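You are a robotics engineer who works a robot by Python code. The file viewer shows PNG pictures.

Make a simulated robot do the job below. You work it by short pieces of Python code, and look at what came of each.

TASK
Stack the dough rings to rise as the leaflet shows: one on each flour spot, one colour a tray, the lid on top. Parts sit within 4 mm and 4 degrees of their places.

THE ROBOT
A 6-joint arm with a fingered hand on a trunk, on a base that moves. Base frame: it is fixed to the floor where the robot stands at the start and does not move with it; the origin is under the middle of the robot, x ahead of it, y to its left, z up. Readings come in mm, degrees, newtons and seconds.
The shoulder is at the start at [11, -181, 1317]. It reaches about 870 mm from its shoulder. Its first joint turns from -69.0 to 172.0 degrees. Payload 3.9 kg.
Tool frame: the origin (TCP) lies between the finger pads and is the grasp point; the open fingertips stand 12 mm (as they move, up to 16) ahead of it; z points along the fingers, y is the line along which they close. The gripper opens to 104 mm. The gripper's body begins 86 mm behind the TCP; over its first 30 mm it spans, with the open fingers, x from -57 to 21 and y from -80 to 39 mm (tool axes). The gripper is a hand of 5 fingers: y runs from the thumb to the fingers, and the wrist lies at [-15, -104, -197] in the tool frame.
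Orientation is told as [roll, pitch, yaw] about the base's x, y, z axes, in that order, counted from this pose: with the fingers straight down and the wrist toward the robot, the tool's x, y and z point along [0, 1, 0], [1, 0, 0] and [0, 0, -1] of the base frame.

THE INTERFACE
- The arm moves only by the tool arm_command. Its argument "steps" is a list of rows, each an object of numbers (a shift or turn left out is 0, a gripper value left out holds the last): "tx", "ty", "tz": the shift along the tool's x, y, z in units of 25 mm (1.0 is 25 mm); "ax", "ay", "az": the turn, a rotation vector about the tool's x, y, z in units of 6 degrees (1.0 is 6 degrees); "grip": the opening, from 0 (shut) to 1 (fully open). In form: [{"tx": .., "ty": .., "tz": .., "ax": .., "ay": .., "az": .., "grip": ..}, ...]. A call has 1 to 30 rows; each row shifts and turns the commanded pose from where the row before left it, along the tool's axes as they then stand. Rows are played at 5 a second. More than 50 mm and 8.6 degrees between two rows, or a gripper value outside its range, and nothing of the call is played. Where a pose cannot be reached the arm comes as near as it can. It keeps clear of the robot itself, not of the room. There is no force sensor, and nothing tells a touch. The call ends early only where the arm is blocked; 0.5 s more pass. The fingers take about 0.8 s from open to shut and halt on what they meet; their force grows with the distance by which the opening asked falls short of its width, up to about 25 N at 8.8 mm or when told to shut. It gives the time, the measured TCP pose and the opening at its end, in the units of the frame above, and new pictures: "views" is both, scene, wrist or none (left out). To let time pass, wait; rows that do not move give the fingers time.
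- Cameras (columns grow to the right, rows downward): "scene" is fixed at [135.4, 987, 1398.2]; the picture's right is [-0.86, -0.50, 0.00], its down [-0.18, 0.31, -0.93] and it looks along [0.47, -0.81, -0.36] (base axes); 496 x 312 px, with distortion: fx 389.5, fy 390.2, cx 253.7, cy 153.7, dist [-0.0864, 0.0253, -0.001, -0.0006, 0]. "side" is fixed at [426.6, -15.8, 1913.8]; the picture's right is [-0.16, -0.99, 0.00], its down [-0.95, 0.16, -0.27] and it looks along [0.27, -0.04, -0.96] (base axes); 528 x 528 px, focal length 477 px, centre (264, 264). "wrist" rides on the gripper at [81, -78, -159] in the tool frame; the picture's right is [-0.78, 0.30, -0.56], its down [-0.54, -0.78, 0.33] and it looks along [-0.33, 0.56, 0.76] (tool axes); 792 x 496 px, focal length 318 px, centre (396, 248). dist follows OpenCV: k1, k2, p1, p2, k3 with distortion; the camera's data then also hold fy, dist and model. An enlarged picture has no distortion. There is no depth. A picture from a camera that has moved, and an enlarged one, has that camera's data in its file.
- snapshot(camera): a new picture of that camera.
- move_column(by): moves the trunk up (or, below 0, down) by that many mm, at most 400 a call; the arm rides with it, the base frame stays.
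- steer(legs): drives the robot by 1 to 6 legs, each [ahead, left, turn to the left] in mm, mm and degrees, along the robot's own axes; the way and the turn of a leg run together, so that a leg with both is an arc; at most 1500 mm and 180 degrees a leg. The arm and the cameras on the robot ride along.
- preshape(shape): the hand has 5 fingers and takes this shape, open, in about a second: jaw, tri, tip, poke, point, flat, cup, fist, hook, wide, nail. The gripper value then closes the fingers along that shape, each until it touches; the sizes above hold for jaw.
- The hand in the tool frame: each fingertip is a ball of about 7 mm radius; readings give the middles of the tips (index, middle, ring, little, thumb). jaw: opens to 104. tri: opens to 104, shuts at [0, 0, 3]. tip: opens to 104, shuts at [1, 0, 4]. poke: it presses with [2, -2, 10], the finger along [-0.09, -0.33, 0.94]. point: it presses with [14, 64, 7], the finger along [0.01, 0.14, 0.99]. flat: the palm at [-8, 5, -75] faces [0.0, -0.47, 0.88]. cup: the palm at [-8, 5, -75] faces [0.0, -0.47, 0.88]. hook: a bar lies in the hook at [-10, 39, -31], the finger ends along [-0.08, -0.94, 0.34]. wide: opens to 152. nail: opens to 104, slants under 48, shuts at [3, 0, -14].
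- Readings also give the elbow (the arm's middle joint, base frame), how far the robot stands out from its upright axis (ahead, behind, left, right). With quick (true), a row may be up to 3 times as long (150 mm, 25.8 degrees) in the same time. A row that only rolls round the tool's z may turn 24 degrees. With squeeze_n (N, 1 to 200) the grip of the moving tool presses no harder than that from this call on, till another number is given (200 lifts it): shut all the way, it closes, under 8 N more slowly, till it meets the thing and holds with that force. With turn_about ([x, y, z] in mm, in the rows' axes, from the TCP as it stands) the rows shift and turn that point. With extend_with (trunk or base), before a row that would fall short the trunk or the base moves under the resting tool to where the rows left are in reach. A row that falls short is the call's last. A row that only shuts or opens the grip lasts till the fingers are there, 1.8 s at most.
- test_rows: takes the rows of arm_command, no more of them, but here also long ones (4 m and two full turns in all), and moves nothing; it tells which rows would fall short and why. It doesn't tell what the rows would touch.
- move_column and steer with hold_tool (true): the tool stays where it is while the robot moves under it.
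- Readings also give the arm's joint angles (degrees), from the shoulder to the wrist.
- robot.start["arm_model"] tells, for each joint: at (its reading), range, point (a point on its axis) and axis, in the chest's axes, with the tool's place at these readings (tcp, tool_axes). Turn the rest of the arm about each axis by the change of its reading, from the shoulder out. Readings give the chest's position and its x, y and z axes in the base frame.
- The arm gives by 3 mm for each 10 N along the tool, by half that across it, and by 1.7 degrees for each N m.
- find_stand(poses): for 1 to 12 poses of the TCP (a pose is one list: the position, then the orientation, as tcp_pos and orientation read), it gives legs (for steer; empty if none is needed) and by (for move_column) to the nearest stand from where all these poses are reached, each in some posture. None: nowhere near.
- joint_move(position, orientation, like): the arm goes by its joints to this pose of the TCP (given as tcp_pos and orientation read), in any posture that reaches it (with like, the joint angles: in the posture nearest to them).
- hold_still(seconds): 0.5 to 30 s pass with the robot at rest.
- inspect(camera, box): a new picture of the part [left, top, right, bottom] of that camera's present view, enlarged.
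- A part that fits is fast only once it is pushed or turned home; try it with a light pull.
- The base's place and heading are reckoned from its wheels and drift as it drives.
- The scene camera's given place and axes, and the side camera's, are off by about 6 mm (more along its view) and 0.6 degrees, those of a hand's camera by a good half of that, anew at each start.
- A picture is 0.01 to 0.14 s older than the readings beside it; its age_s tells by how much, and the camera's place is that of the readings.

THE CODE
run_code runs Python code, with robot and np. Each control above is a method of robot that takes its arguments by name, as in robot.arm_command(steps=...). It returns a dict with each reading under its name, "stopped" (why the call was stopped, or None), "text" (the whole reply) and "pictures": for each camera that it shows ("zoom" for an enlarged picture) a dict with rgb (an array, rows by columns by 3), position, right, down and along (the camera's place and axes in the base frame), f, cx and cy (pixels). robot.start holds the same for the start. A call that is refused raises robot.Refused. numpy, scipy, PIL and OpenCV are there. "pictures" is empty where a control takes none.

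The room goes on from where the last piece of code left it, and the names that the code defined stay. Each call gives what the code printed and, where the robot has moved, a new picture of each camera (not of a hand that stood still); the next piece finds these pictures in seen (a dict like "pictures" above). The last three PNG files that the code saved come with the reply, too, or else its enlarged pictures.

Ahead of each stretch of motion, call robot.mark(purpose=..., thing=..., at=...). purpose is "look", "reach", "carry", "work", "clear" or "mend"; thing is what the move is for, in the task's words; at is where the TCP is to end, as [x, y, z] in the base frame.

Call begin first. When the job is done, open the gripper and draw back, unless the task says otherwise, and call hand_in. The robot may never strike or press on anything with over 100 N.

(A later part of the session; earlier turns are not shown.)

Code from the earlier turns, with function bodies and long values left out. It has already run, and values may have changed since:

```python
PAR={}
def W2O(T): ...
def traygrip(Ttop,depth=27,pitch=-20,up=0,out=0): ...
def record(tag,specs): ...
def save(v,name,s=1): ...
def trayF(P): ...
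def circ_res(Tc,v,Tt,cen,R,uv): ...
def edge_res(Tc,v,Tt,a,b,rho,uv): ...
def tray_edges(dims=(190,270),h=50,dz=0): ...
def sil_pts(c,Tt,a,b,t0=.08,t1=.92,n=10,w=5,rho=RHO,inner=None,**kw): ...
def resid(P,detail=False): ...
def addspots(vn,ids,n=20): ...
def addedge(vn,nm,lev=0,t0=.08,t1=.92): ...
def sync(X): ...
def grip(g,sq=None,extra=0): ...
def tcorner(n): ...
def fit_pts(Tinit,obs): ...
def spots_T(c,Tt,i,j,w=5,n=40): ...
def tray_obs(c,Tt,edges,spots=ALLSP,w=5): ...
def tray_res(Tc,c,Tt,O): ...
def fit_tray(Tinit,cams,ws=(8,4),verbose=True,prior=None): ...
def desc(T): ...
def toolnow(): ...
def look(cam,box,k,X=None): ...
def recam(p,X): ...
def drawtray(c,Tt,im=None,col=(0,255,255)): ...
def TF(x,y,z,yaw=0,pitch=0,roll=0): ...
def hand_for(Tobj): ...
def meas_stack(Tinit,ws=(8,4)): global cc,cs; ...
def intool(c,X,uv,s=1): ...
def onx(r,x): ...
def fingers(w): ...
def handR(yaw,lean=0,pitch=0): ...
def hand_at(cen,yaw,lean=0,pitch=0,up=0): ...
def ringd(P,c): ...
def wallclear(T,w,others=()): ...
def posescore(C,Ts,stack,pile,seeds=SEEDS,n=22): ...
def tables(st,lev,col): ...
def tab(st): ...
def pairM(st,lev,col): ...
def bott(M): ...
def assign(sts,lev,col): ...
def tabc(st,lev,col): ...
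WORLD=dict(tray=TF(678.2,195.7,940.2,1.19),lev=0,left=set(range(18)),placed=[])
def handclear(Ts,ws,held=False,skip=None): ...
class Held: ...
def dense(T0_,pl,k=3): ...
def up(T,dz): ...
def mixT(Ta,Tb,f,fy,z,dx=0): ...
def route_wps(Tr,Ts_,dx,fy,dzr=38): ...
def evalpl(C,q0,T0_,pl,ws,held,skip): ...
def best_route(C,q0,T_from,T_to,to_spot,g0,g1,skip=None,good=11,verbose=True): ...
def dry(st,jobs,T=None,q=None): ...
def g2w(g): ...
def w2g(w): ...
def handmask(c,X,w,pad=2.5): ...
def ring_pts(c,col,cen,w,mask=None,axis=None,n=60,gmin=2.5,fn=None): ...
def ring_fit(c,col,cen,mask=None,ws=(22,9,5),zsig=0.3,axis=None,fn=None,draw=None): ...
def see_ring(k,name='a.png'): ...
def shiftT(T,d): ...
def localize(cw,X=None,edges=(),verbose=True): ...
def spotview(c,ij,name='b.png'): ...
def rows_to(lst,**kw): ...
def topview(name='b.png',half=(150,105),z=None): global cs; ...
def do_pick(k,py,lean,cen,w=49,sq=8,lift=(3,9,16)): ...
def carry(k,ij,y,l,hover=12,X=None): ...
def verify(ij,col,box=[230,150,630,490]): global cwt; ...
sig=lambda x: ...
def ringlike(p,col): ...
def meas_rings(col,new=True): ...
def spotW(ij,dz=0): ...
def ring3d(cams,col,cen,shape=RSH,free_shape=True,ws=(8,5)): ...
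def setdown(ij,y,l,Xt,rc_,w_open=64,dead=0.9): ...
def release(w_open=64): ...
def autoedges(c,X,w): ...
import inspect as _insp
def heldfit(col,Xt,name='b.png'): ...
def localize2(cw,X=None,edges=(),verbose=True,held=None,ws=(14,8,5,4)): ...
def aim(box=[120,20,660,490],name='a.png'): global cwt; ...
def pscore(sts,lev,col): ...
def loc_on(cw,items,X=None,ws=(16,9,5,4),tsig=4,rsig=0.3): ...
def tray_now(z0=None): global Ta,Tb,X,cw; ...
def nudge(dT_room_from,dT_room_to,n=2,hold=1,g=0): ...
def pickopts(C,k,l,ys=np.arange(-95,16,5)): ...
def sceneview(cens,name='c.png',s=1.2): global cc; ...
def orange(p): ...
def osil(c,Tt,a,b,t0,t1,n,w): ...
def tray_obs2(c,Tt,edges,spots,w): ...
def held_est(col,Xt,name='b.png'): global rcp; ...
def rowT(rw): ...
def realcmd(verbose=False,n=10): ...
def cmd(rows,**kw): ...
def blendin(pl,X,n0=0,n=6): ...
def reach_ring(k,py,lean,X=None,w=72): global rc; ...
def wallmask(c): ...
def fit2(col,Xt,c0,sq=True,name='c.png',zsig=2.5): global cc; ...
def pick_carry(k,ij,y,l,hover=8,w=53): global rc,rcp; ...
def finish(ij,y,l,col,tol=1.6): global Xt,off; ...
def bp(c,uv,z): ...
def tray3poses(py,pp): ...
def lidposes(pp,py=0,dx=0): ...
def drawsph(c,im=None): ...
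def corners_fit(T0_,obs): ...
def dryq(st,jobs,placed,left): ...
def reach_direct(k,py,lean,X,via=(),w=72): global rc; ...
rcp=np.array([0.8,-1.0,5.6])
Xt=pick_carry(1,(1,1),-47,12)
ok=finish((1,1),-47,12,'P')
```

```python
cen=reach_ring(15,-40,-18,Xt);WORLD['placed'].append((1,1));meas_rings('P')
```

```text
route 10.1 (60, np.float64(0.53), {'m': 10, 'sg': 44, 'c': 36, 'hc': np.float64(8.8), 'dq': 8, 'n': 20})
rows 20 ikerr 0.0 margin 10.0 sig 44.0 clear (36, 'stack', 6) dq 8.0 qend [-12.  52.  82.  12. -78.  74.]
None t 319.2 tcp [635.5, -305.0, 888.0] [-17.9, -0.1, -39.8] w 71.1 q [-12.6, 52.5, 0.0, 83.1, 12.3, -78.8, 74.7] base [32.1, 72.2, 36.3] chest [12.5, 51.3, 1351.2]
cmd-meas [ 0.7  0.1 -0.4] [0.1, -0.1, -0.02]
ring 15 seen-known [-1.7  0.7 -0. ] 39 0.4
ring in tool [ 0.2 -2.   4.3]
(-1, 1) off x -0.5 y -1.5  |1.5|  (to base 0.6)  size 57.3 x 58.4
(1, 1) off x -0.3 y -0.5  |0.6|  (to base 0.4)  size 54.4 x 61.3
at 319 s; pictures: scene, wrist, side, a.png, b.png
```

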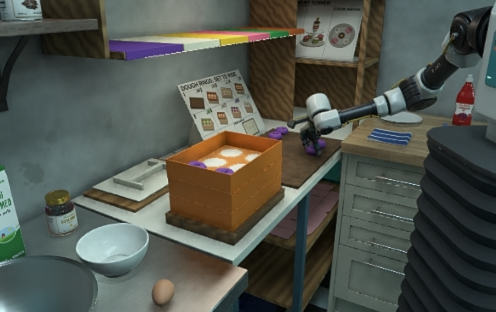

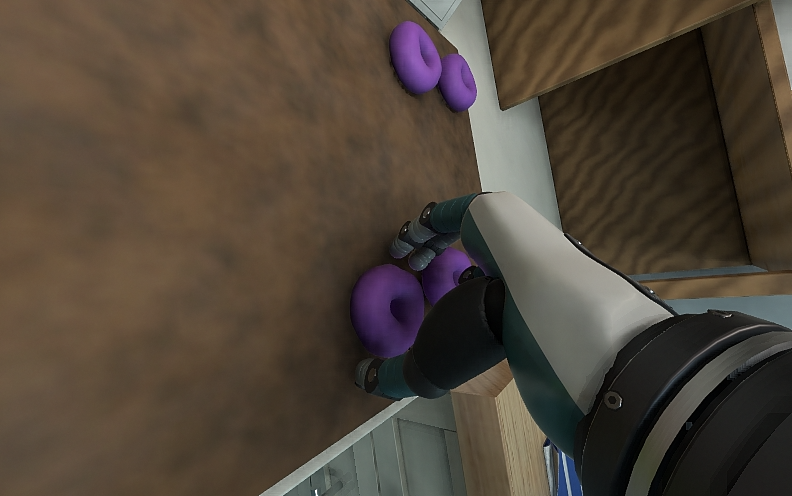

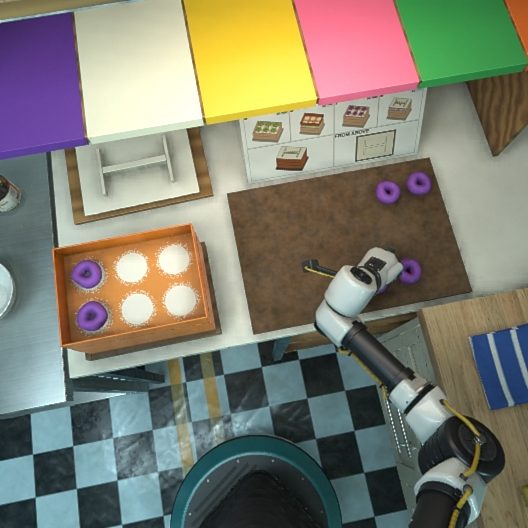

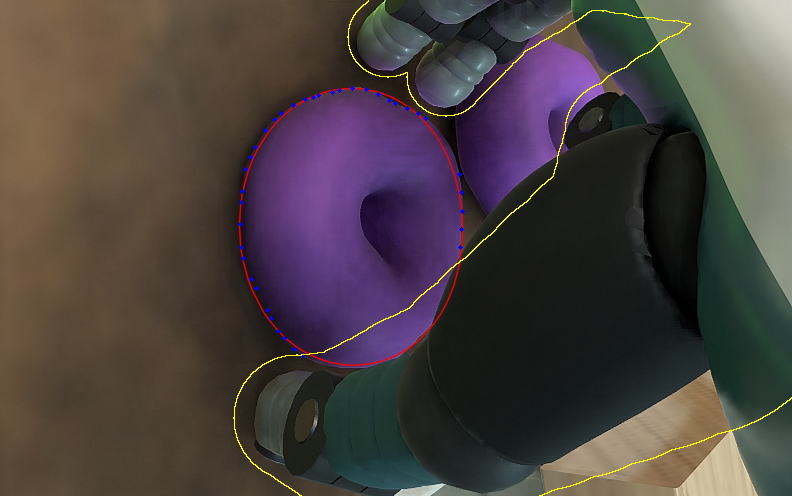

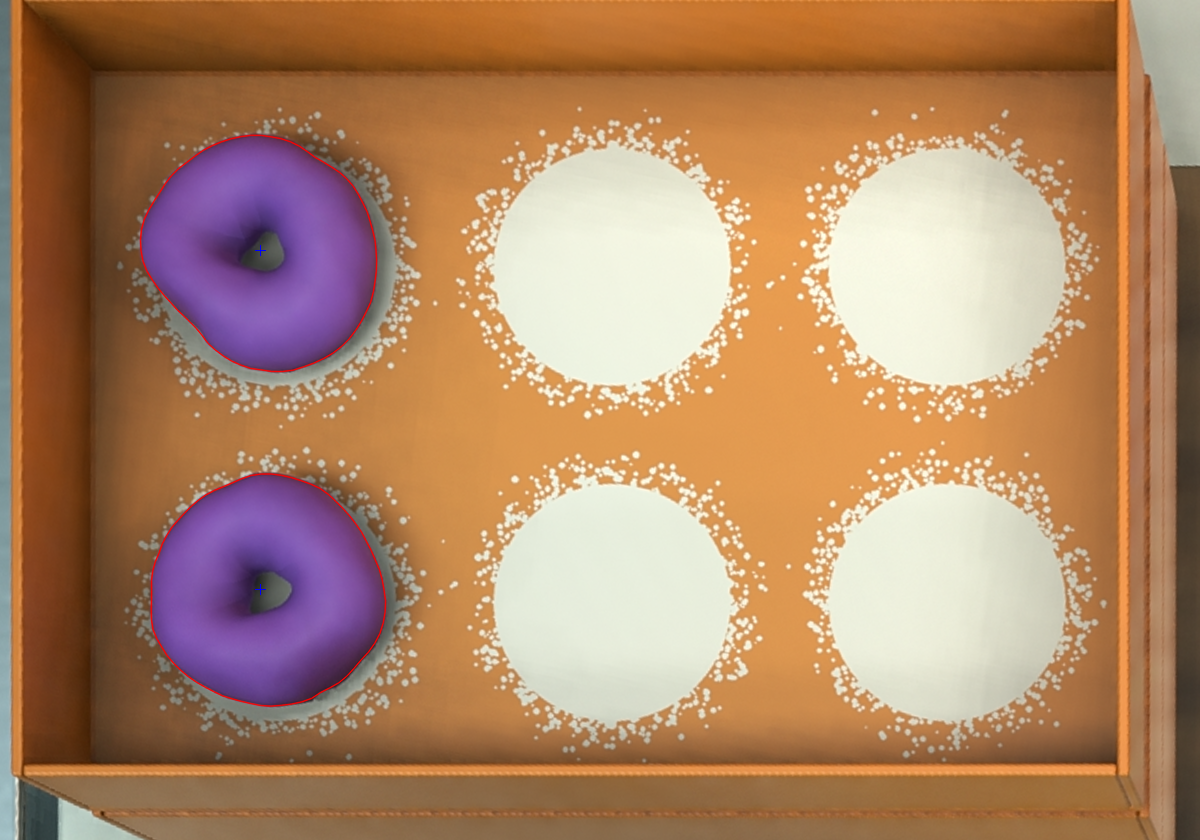

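```python
Xt=pick_carry(15,(1,-1),54,-18)
```

```text
route 19.8 (0, np.float64(0.74), {'m': 28, 'sg': 40, 'c': 33, 'hc': np.float64(9.0), 'dq': 11, 'n': 17})
rows 21 ikerr 0.0 margin 28.0 sig 41.0 clear (33, 'stack', 6) dq 11.0 qend [ 29.  19.  89.  16. -77. -25.]
None t 325.2 tcp [722.1, 116.0, 1019.4] [-18.0, -0.1, 54.1] w 41.7 q [29.0, 18.2, 0.0, 89.7, 15.3, -78.0, -24.6] base [32.1, 72.2, 36.3] chest [12.8, 51.1, 1351.8]
cmd-meas [ 0.9 -0.9  0.6] [0.07, 0.0, -0.12]
[[7.2, 28.5, 2.9], [-9.1, 26.9, 4.4], [-24.9, -6.9, -57.2], [-35.5, -7.8, -62.7], [0.4, -29.9, 2.8]]
   [('topB', 8, -0.2, 0.2), ('topR', 6, -1.1, 1.1), ((-1, -1), 42, 0.5, 0.6), ((-1, 0), 38, 0.4, 0.4), ((-1, 1), 12, 0.6, 0.7), ((1, -1), 19, 0.6, 0.7), ((1, 0), 39, 0.4, 0.5), ((1, 1), 18, 0.0, 0.2)] sd [0.05, 0.06, 0.06, 0.06, 0.06, 0.03]
true-read [ 1.3 -0.8  0.8] [0.06, 0.15, 0.13]
held fit in tool [ 0.2 -2.   5. ] rcp [ 0.2 -1.5  5. ] 13 0.35
mid -1.1 rcp -> [-0.  -1.8  4.3]
two-view: in tool [ 0.9 -1.6  7.1] scale [1.05, 0.89, 1.25] [29, 39]
rcp [ 0.3 -1.7  5.4] ring-spot [ 0.2 -0.   7.7]
at 325 s; pictures: scene, wrist, side, a.png, c.png
```

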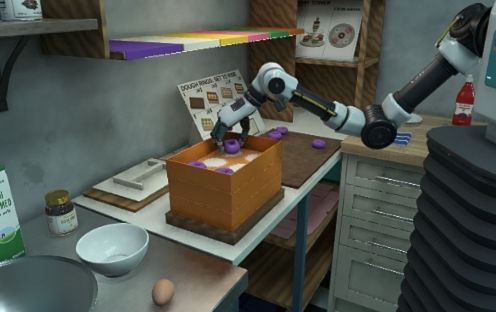

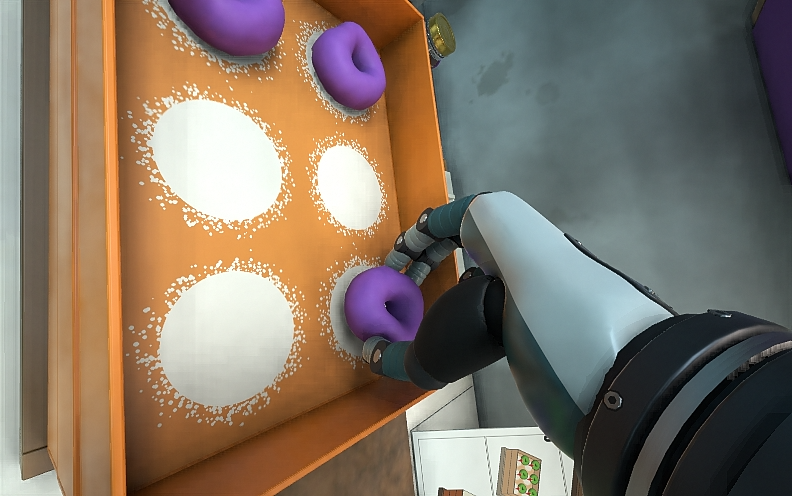

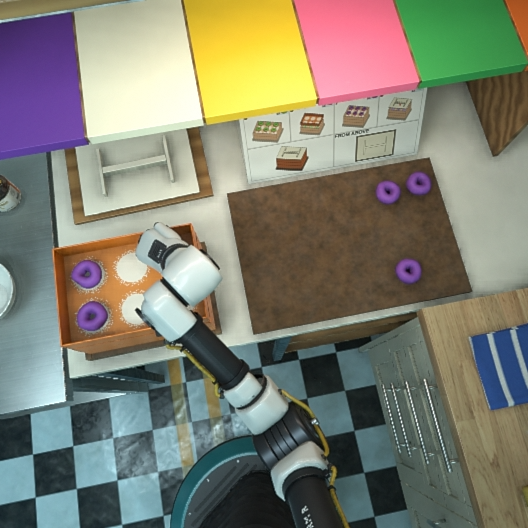

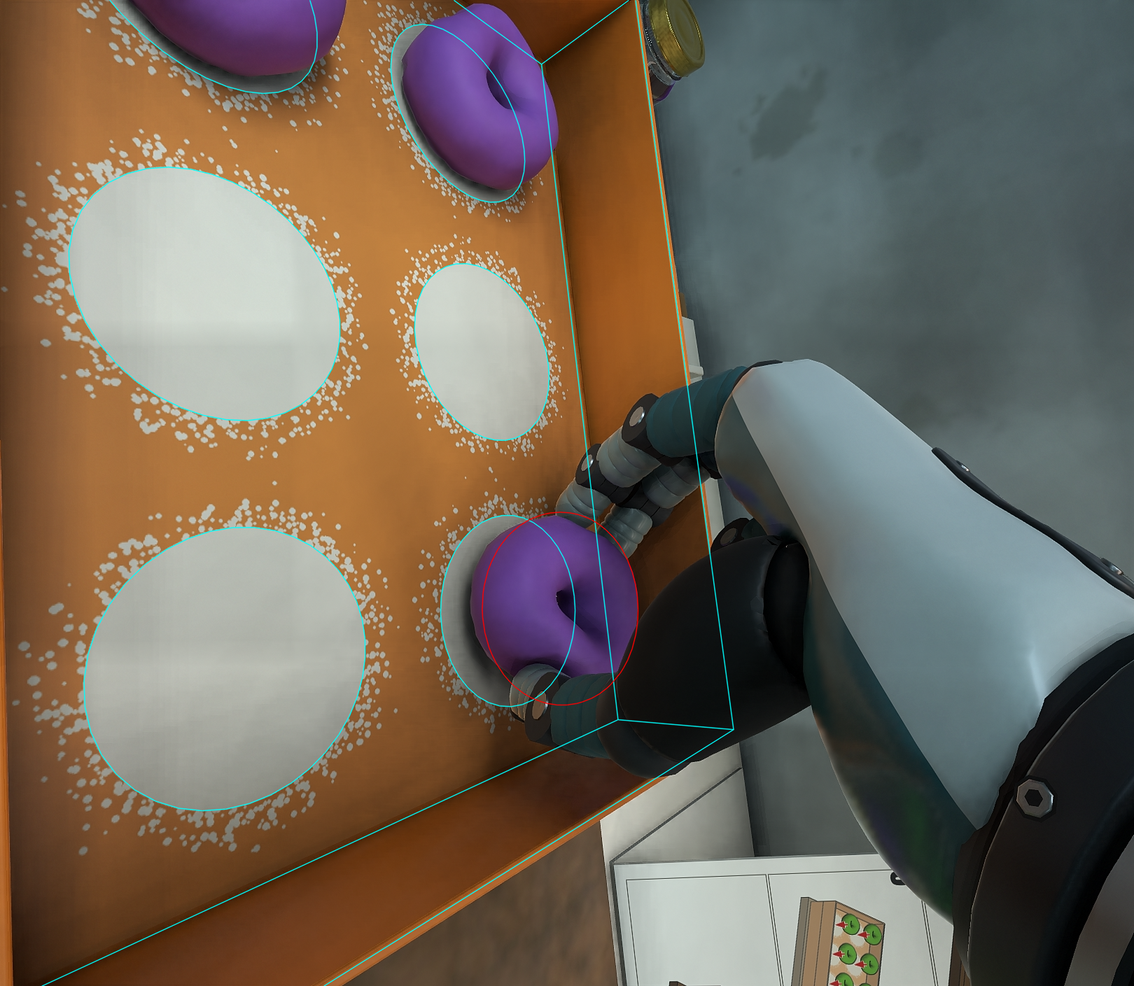

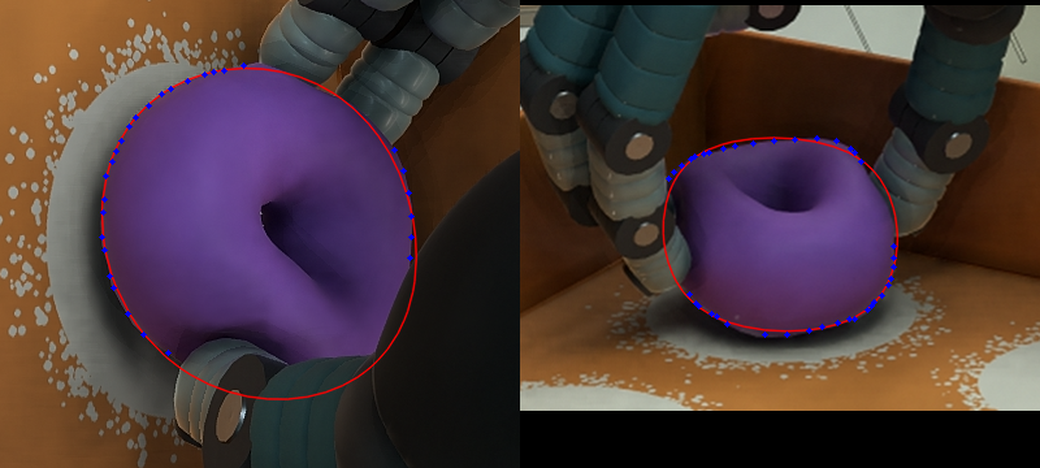

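```python
rcp[1]+=0.6
ok=finish((1,-1),54,-18,'P');print(ok)
```

```text
None t 326.3 tcp [722.7, 115.8, 1012.3] [-18.0, -0.1, 54.1] w 41.8 q [28.4, 18.1, 0.0, 89.0, 15.2, -76.7, -24.7] base [32.1, 72.2, 36.3] chest [12.7, 51.1, 1351.8]
[[7.2, 28.5, 2.9], [-9.1, 26.9, 4.4], [-24.9, -6.9, -57.2], [-35.5, -7.8, -62.7], [0.4, -29.9, 2.8]]
   [('topB', 8, -0.2, 0.2), ('topR', 6, -1.2, 1.2), ((-1, -1), 42, 0.6, 0.6), ((-1, 0), 38, 0.4, 0.4), ((-1, 1), 11, 0.8, 0.8), ((1, -1), 19, 0.6, 0.6), ((1, 0), 40, 0.4, 0.5), ((1, 1), 19, 0.1, 0.3)] sd [0.05, 0.06, 0.06, 0.05, 0.05, 0.03]
true-read [ 0.6 -1.1 -0.2] [0.07, 0.13, 0.13]
ring-spot [ 0.4 -0.  -0.3]
None t 327.7 tcp [722.8, 115.7, 1012.6] [-18.0, -0.1, 54.1] w 63.1 q [28.4, 18.2, 0.0, 89.0, 15.2, -76.8, -24.7] base [32.1, 72.2, 36.3] chest [12.6, 51.1, 1351.8]
[[9.1, 37.6, 4.0], [-7.5, 37.7, 4.1], [-24.8, -7.3, -55.3], [-35.6, -7.9, -62.1], [-0.2, -38.9, 3.0]]
   [('topB', 8, -0.2, 0.2), ('topR', 6, -1.1, 1.1), ((-1, -1), 41, 0.6, 0.6), ((-1, 0), 38, 0.4, 0.4), ((-1, 1), 11, 0.8, 0.8), ((1, -1), 19, 0.6, 0.6), ((1, 0), 38, 0.4, 0.5), ((1, 1), 19, 0.1, 0.3)] sd [0.05, 0.06, 0.06, 0.05, 0.05, 0.03]
true-read [ 0.6 -1.1 -0.2] [0.06, 0.13, 0.12]
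two-view: in tool [ 0.4 -0.7  6.6] scale [1.02, 0.98, 1.06] [41, 44]
relaxed [ 1.   0.  -1.2]
True
at 328 s; pictures: scene, wrist, side, c.png
```

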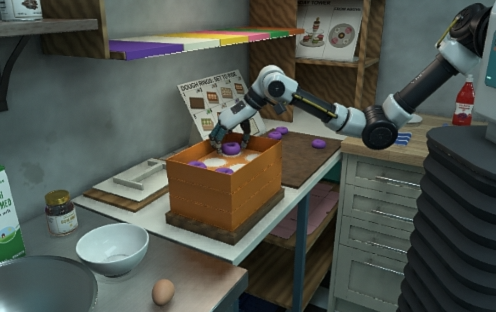

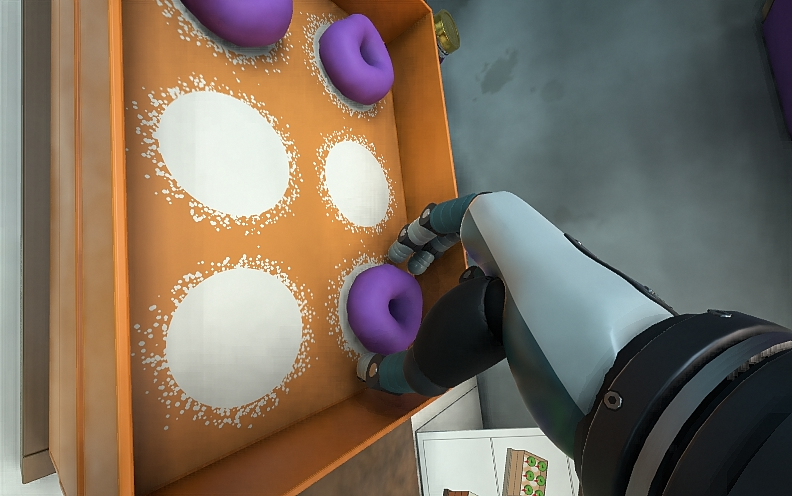

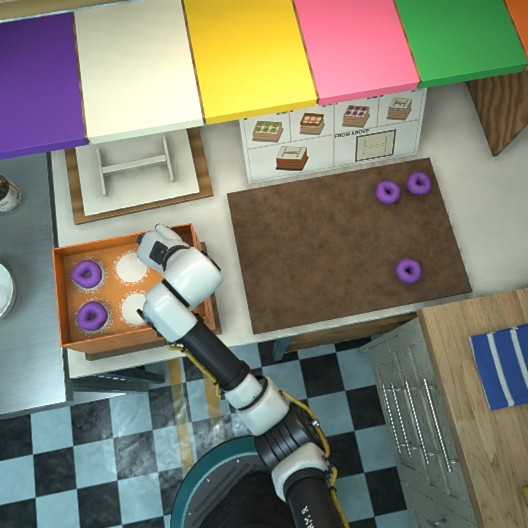

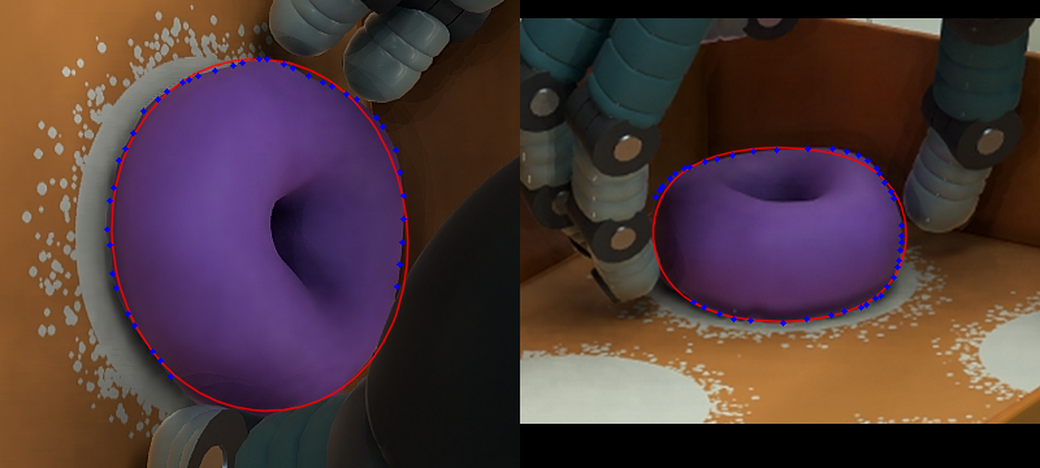

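```python
cen=reach_ring(16,-88,0,Xt);WORLD['placed'].append((1,-1));meas_rings('P')
```

```text
route 13.7 (0, np.float64(0.78), {'m': 29, 'sg': 34, 'c': 41, 'hc': np.float64(6.2), 'dq': 10, 'n': 24})
rows 24 ikerr 0.0 margin 29.0 sig 34.0 clear (41, 'stack', 6) dq 10.0 qend [ -4.  55.  64.  23. -82. 110.]
None t 333.0 tcp [646.0, -386.4, 886.1] [-0.1, 0.2, -87.7] w 71.4 q [-4.7, 55.3, 0.0, 64.8, 23.4, -82.3, 110.7] base [32.1, 72.2, 36.3] chest [13.6, 49.4, 1351.4]
cmd-meas [-1.   1.8  1.7] [-0.2, 0.1, 0.11]
ring 16 seen-known [-2.1 -0.2  0.1] 34 0.24
ring in tool [-2.9 -2.3  2.2]
(-1, 1) off x -0.5 y -1.5  |1.5|  (to base 0.6)  size 57.3 x 58.4
(1, 1) off x -0.3 y -0.5  |0.6|  (to base 0.4)  size 54.4 x 61.2
(1, -1) off x 0.7 y -1.0  |1.3|  (to base 0.8)  size 56.7 x 58.3
at 333 s; pictures: scene, wrist, side, a.png, b.png
```

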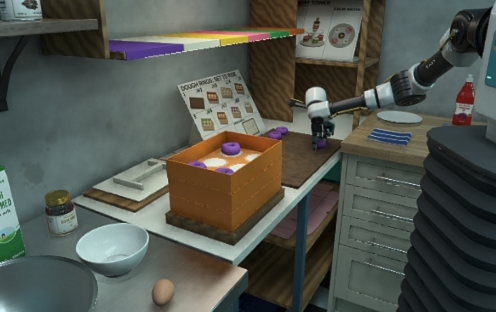

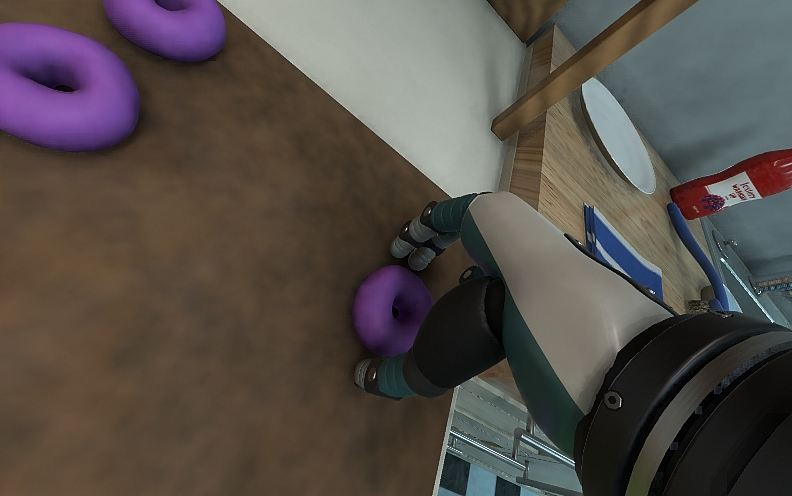

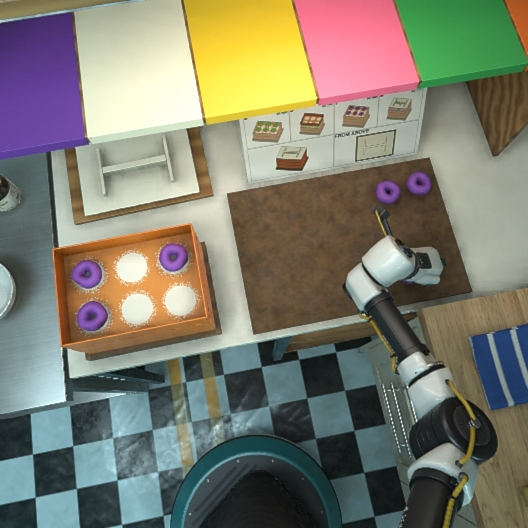

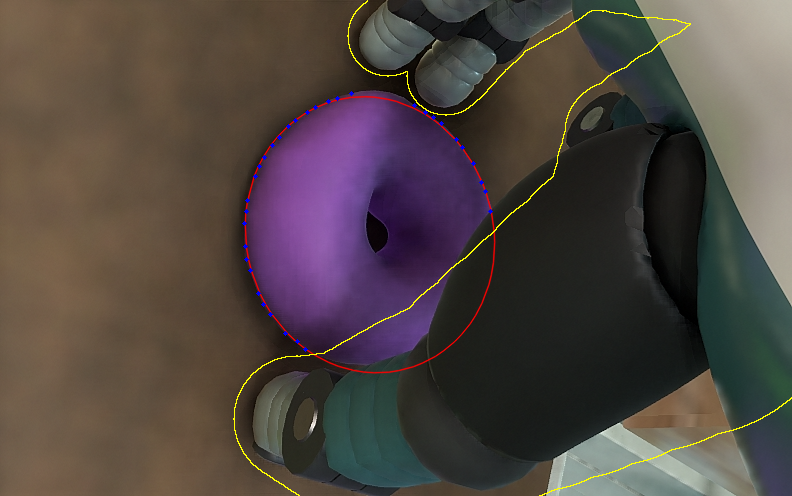

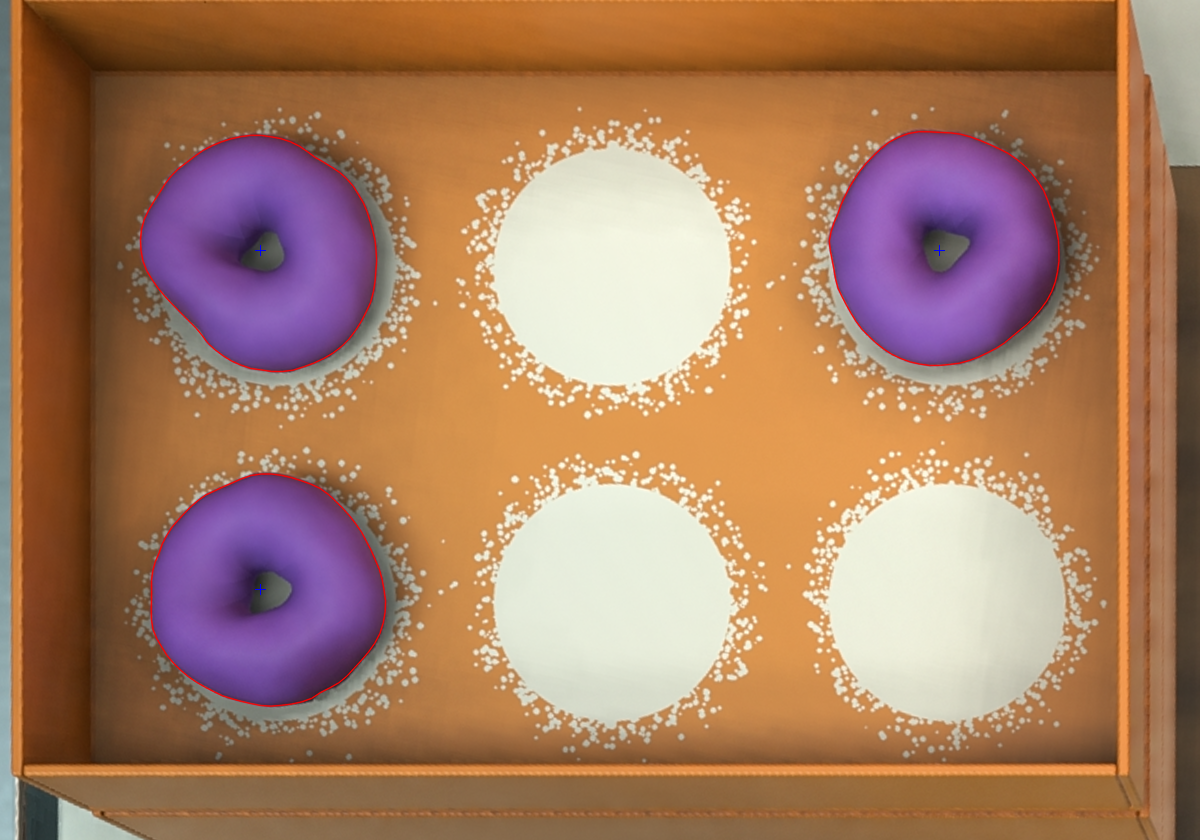

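```python
Xt=pick_carry(16,(-1,0),44,0)
```

```text
route 15.4 (95, np.float64(0.67), {'m': 18, 'sg': 33, 'c': 31, 'hc': np.float64(8.8), 'dq': 10, 'n': 22})
rows 26 ikerr 0.0 margin 18.0 sig 33.0 clear (31, 'stack', 6) dq 10.0 qend [ 27.   7.  97.  12. -87.  -6.]
None t 339.1 tcp [636.3, 197.0, 1019.1] [-0.1, -0.1, 44.1] w 43.1 q [27.3, 7.1, 0.0, 97.3, 11.6, -87.6, -5.8] base [32.1, 72.2, 36.3] chest [12.1, 53.1, 1352.0]
cmd-meas [ 0.1 -0.4 -1. ] [0.1, 0.1, -0.09]
[[9.4, 28.2, 4.0], [-7.4, 27.0, 4.4], [-24.9, -6.9, -57.0], [-36.0, -8.3, -63.0], [0.4, -31.9, 3.2]]
   [('topB', 4, 0.1, 0.1), ('topL', 16, 0.0, 0.1), ('vFL', 6, -0.3, 0.3), ((-1, -1), 16, 0.1, 0.1), ((-1, 0), 6, 0.1, 0.2), ((-1, 1), 12, -0.8, 1.1), ((1, -1), 8, 1.0, 1.1), ((1, 0), 6, 0.2, 0.3), ((1, 1), 12, 0.2, 0.2)] sd [0.13, 0.1, 0.11, 0.07, 0.07, 0.06]
true-read [ 1.5 -1.3 -0.7] [-0.13, 0.06, 0.1]
held fit in tool [ 0.6 -3.5  2.8] rcp [-0.6 -1.5  2.9] 24 0.11
mid -2.1 rcp -> [-0.3 -3.1  2.2]
two-view: in tool [-0.4 -3.4  3.6] scale [1.04, 0.96, 1.06] [25, 24]
rcp [-0.4 -3.3  2.4] ring-spot [-0.1 -2.   8.8]
at 339 s; pictures: scene, wrist, side, a.png, c.png
```

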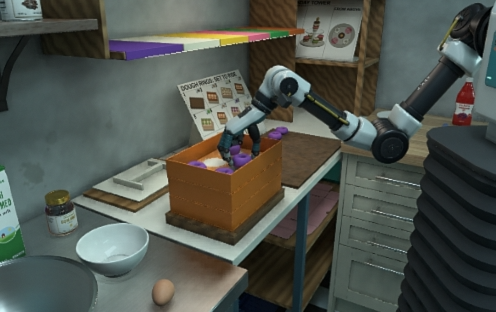

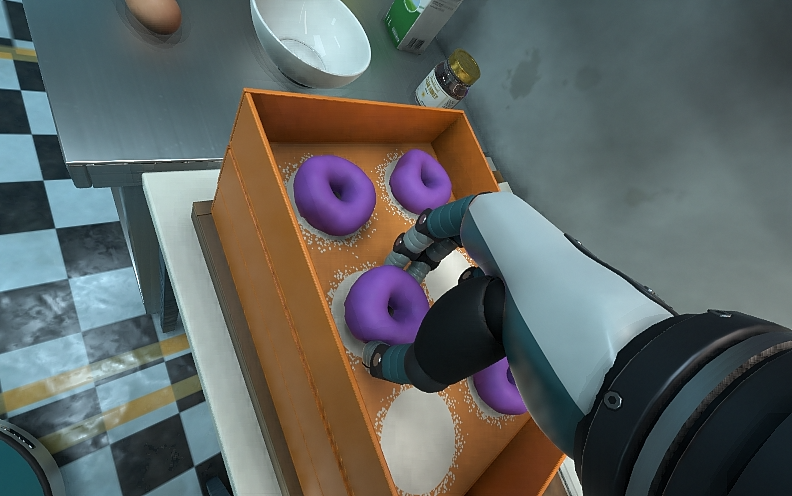

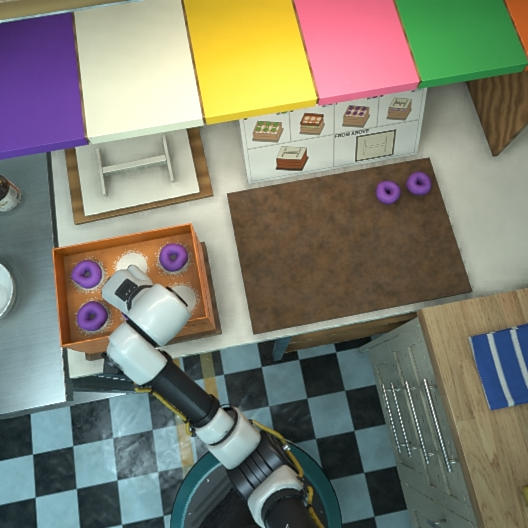

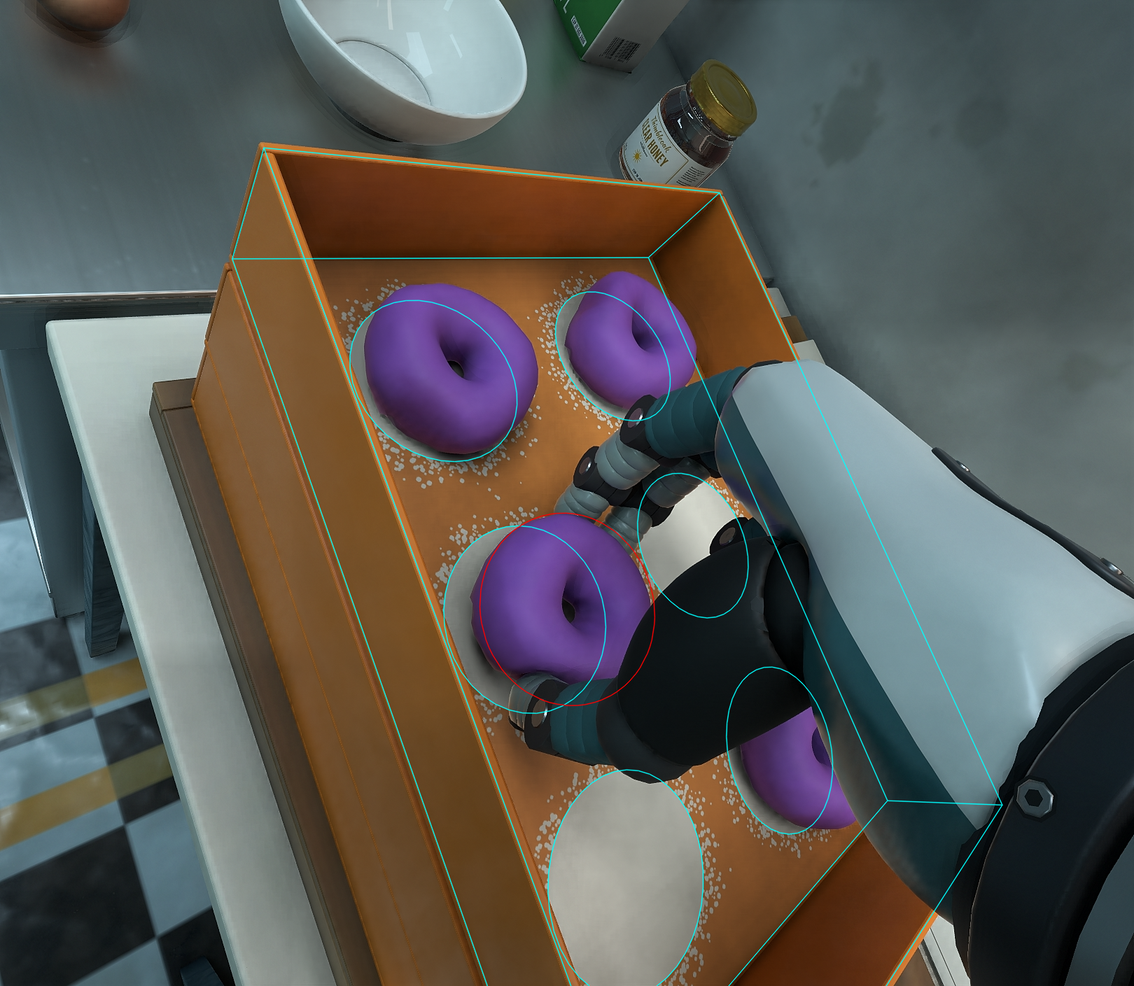

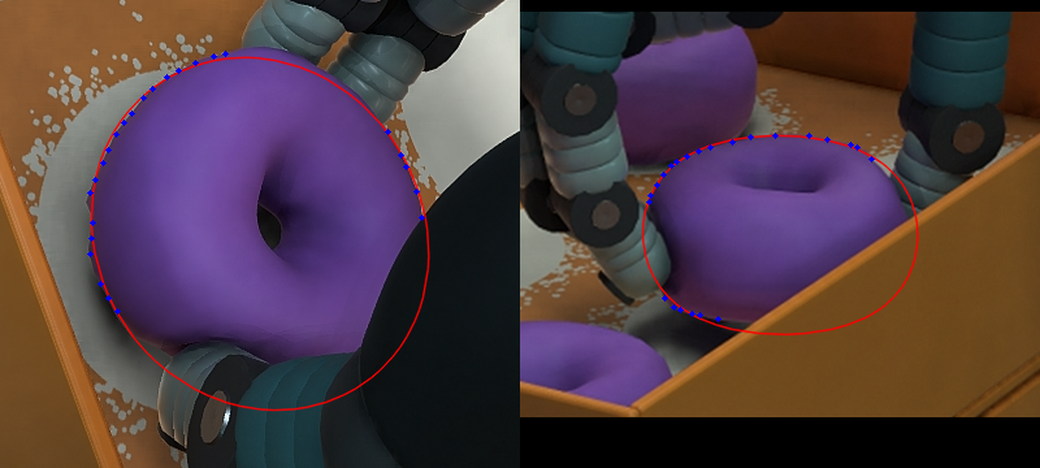

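```python
rcp[1]+=1.2
ok=finish((-1,0),44,0,'P');print(ok)
```

```text
None t 340.0 tcp [635.6, 197.3, 1010.2] [-0.1, -0.1, 44.1] w 43.1 q [26.5, 6.7, 0.0, 96.7, 11.2, -86.2, -6.0] base [32.1, 72.2, 36.3] chest [12.0, 53.0, 1352.0]
[[9.4, 28.2, 4.0], [-7.4, 27.0, 4.4], [-24.9, -6.9, -57.0], [-36.0, -8.3, -63.0], [0.4, -31.9, 3.2]]
   [('topB', 4, 0.0, 0.1), ('topL', 16, 0.1, 0.2), ('vFL', 6, -0.3, 0.3), ((-1, -1), 17, 0.2, 0.2), ((-1, 1), 11, -1.6, 1.6), ((1, -1), 10, 0.8, 1.0), ((1, 0), 3, 0.6, 0.6), ((1, 1), 10, 0.2, 0.2)] sd [0.14, 0.12, 0.11, 0.08, 0.07, 0.06]
true-read [ 0.9 -0.8 -1.2] [-0.1, 0.09, 0.06]
ring-spot [-0.6 -0.3 -0.5]
None t 341.5 tcp [635.8, 197.2, 1010.4] [-0.1, -0.1, 44.1] w 62.8 q [26.5, 6.7, 0.0, 96.7, 11.2, -86.2, -6.0] base [32.1, 72.2, 36.3] chest [12.0, 53.0, 1352.0]
[[9.1, 37.9, 4.3], [-9.1, 37.8, 3.4], [-24.9, -6.8, -55.3], [-36.3, -8.0, -61.8], [0.6, -38.8, 3.3]]
   [('topB', 4, 0.1, 0.1), ('topL', 16, 0.1, 0.1), ('vFL', 6, -0.3, 0.3), ((-1, -1), 16, 0.2, 0.2), ((-1, 1), 11, -1.6, 1.6), ((1, -1), 11, 0.7, 1.0), ((1, 0), 5, 0.5, 0.5), ((1, 1), 12, 0.1, 0.2)] sd [0.15, 0.12, 0.14, 0.09, 0.07, 0.07]
true-read [ 0.9 -0.8 -1.1] [-0.08, 0.1, 0.09]
two-view: in tool [ 0.4 -1.9  3.3] scale [1.01, 0.99, 1.03] [30, 26]
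relaxed [-0.8  0.2 -1.2]
True
at 342 s; pictures: scene, wrist, side, c.png
```

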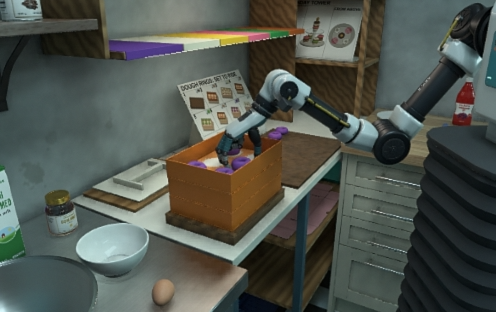

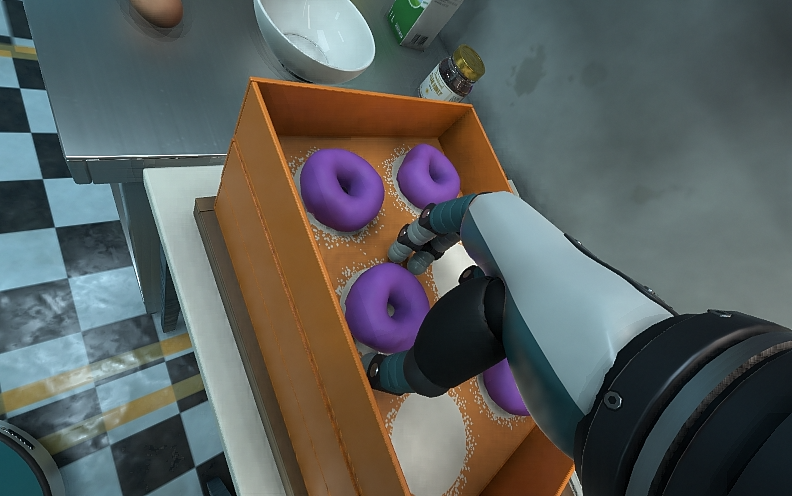

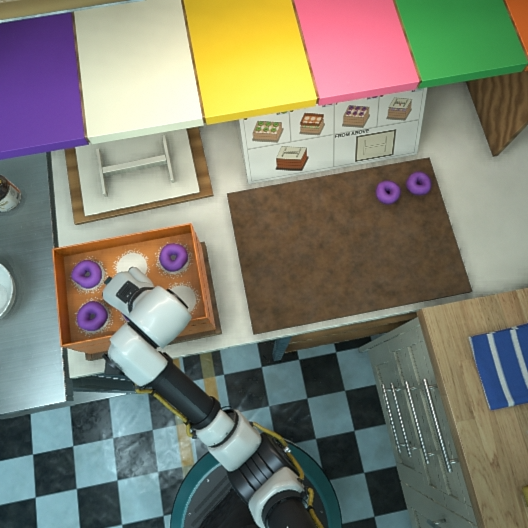

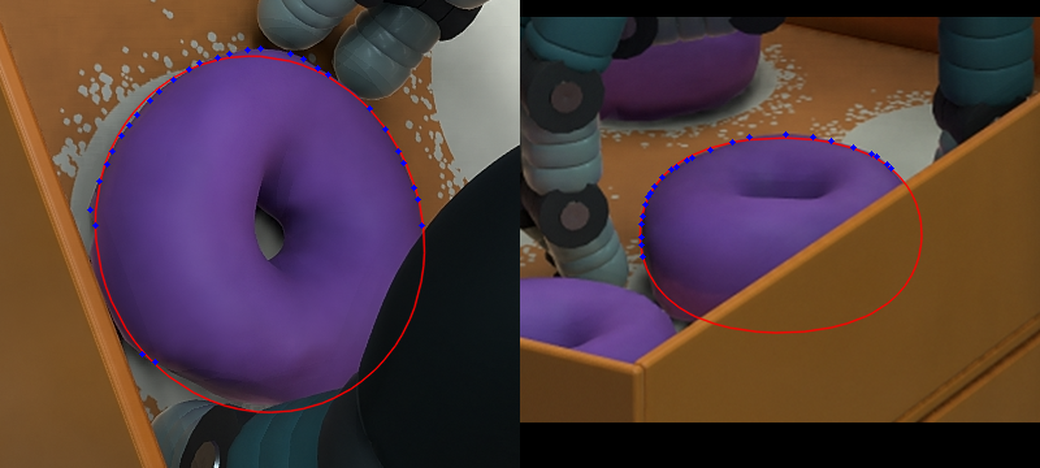

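```python
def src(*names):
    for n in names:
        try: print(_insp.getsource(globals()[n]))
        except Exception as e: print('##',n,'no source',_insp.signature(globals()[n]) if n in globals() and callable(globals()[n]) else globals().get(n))
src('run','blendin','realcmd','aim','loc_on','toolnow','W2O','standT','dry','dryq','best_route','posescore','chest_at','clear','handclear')
print(PAR)
```

```text
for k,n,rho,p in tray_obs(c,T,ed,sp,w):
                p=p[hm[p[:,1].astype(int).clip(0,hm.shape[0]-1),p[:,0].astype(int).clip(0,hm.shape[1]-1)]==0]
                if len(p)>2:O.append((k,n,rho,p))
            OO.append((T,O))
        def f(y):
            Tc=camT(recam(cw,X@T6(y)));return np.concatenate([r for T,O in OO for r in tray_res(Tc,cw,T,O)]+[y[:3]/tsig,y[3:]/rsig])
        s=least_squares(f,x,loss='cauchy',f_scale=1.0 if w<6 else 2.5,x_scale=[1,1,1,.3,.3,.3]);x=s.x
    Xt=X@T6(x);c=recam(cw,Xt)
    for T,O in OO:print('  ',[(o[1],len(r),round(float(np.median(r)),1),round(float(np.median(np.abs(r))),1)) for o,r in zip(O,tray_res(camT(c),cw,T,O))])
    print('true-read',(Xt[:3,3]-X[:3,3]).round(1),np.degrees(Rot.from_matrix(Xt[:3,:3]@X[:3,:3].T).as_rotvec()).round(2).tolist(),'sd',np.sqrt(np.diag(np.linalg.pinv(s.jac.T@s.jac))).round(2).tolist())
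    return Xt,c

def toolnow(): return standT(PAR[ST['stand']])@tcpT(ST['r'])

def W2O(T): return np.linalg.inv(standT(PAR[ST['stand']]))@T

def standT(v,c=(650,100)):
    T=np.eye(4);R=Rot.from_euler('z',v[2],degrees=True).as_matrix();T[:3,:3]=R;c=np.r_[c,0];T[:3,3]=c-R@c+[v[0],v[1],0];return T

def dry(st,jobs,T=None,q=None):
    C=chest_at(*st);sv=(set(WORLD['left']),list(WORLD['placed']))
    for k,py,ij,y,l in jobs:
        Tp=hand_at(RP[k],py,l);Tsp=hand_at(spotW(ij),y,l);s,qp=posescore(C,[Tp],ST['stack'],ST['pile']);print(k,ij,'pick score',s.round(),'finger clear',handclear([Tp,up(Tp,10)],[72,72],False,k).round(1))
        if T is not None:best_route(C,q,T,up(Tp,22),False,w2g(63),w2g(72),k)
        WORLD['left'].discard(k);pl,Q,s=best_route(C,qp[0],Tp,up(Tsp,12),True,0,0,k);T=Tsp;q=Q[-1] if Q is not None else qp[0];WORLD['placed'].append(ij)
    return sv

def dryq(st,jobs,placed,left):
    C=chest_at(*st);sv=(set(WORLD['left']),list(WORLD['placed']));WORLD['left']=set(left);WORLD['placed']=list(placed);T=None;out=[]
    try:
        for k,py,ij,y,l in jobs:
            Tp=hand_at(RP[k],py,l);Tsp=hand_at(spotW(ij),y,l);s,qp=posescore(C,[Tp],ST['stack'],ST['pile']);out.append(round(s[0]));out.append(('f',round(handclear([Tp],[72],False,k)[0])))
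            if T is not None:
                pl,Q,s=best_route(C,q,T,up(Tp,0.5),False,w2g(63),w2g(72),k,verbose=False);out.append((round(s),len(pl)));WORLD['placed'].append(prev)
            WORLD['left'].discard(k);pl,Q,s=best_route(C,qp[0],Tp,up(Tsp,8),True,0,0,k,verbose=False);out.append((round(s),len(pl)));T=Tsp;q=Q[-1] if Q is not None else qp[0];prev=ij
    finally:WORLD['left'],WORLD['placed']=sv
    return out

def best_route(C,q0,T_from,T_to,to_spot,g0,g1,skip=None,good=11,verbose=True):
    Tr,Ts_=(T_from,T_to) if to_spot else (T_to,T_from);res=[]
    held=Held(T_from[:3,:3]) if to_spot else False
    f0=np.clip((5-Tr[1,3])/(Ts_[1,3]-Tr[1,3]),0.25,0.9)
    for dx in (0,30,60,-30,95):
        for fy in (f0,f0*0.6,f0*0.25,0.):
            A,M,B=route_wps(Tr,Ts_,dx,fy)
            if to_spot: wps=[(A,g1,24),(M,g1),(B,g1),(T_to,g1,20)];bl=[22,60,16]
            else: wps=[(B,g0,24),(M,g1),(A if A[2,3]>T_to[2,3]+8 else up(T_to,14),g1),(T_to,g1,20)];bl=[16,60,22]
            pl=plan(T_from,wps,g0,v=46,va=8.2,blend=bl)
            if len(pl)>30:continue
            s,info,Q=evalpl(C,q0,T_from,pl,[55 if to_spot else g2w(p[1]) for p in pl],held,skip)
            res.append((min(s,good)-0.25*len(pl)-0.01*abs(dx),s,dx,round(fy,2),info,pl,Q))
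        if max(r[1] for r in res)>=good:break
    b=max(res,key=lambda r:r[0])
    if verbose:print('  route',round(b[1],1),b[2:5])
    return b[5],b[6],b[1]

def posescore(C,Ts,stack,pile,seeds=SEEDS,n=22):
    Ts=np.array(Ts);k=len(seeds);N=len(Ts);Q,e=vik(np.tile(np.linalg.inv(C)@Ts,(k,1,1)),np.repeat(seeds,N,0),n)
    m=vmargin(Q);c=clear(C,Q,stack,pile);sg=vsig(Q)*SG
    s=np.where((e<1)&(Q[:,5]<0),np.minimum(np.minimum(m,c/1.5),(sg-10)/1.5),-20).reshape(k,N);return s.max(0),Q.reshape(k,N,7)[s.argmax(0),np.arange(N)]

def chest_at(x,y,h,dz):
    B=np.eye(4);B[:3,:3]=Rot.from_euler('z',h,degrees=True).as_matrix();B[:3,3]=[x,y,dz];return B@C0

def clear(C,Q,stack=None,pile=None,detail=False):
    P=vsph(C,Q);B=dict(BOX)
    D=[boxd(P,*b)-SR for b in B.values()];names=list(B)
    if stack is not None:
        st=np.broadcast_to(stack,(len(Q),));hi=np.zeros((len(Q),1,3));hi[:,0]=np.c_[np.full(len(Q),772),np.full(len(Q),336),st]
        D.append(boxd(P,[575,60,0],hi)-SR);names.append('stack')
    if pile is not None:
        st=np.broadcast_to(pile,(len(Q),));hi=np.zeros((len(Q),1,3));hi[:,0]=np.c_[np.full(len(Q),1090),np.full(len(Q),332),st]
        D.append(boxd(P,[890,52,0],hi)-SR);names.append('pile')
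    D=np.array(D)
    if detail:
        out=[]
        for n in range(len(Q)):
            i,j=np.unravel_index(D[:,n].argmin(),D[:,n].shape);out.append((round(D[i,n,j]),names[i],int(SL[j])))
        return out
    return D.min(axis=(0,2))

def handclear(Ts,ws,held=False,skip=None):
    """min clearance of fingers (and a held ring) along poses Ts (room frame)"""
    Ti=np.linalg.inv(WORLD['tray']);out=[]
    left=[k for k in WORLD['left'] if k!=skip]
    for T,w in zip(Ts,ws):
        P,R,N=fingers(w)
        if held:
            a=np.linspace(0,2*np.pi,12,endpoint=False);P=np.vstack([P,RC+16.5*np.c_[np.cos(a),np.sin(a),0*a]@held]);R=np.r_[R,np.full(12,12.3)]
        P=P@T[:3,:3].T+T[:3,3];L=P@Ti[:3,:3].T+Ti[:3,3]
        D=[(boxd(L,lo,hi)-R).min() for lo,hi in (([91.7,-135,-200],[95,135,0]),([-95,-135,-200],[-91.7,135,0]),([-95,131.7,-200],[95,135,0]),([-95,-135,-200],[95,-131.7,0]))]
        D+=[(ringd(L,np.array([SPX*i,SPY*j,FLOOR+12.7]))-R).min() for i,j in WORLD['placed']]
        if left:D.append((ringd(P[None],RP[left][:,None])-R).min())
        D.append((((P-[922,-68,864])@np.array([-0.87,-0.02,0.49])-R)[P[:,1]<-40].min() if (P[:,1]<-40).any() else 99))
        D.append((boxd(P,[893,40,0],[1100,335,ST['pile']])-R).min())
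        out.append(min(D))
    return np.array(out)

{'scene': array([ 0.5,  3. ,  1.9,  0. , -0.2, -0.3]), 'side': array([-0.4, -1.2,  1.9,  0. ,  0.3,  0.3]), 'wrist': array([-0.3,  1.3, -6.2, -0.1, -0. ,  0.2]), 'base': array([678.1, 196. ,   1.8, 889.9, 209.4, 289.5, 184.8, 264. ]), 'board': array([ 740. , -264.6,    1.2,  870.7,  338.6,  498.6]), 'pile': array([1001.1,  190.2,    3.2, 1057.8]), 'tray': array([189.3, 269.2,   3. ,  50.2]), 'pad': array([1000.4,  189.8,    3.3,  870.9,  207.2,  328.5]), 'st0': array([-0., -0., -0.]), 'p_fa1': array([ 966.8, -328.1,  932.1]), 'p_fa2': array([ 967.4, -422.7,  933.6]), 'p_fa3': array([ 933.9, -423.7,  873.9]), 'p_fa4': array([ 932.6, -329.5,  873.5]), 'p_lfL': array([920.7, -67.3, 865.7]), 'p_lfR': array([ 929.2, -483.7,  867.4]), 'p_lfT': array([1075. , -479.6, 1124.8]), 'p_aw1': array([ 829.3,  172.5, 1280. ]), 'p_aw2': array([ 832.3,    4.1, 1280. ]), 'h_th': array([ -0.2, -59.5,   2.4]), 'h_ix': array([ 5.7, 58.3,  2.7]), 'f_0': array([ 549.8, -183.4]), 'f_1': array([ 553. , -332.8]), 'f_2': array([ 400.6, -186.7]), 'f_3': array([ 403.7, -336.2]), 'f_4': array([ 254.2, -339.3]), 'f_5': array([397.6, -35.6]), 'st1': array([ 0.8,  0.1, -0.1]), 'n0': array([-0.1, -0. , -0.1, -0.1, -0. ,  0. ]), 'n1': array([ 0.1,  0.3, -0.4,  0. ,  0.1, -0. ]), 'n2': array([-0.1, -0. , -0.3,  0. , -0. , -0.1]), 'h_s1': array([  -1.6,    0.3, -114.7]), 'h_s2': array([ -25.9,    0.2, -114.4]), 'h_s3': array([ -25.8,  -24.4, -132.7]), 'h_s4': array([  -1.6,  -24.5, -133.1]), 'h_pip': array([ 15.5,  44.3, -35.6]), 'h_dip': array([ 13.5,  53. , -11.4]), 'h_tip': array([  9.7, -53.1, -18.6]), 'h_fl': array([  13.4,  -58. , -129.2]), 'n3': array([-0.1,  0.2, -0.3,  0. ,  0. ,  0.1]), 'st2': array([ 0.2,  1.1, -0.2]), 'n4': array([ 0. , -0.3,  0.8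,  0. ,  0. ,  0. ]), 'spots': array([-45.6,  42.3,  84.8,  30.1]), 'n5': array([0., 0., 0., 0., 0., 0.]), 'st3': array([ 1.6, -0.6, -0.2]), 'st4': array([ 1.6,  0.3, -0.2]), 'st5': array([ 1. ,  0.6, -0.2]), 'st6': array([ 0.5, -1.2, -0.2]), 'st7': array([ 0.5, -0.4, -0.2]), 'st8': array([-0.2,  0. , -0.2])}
at 342 s; pictures: none, as the robot has not moved
```

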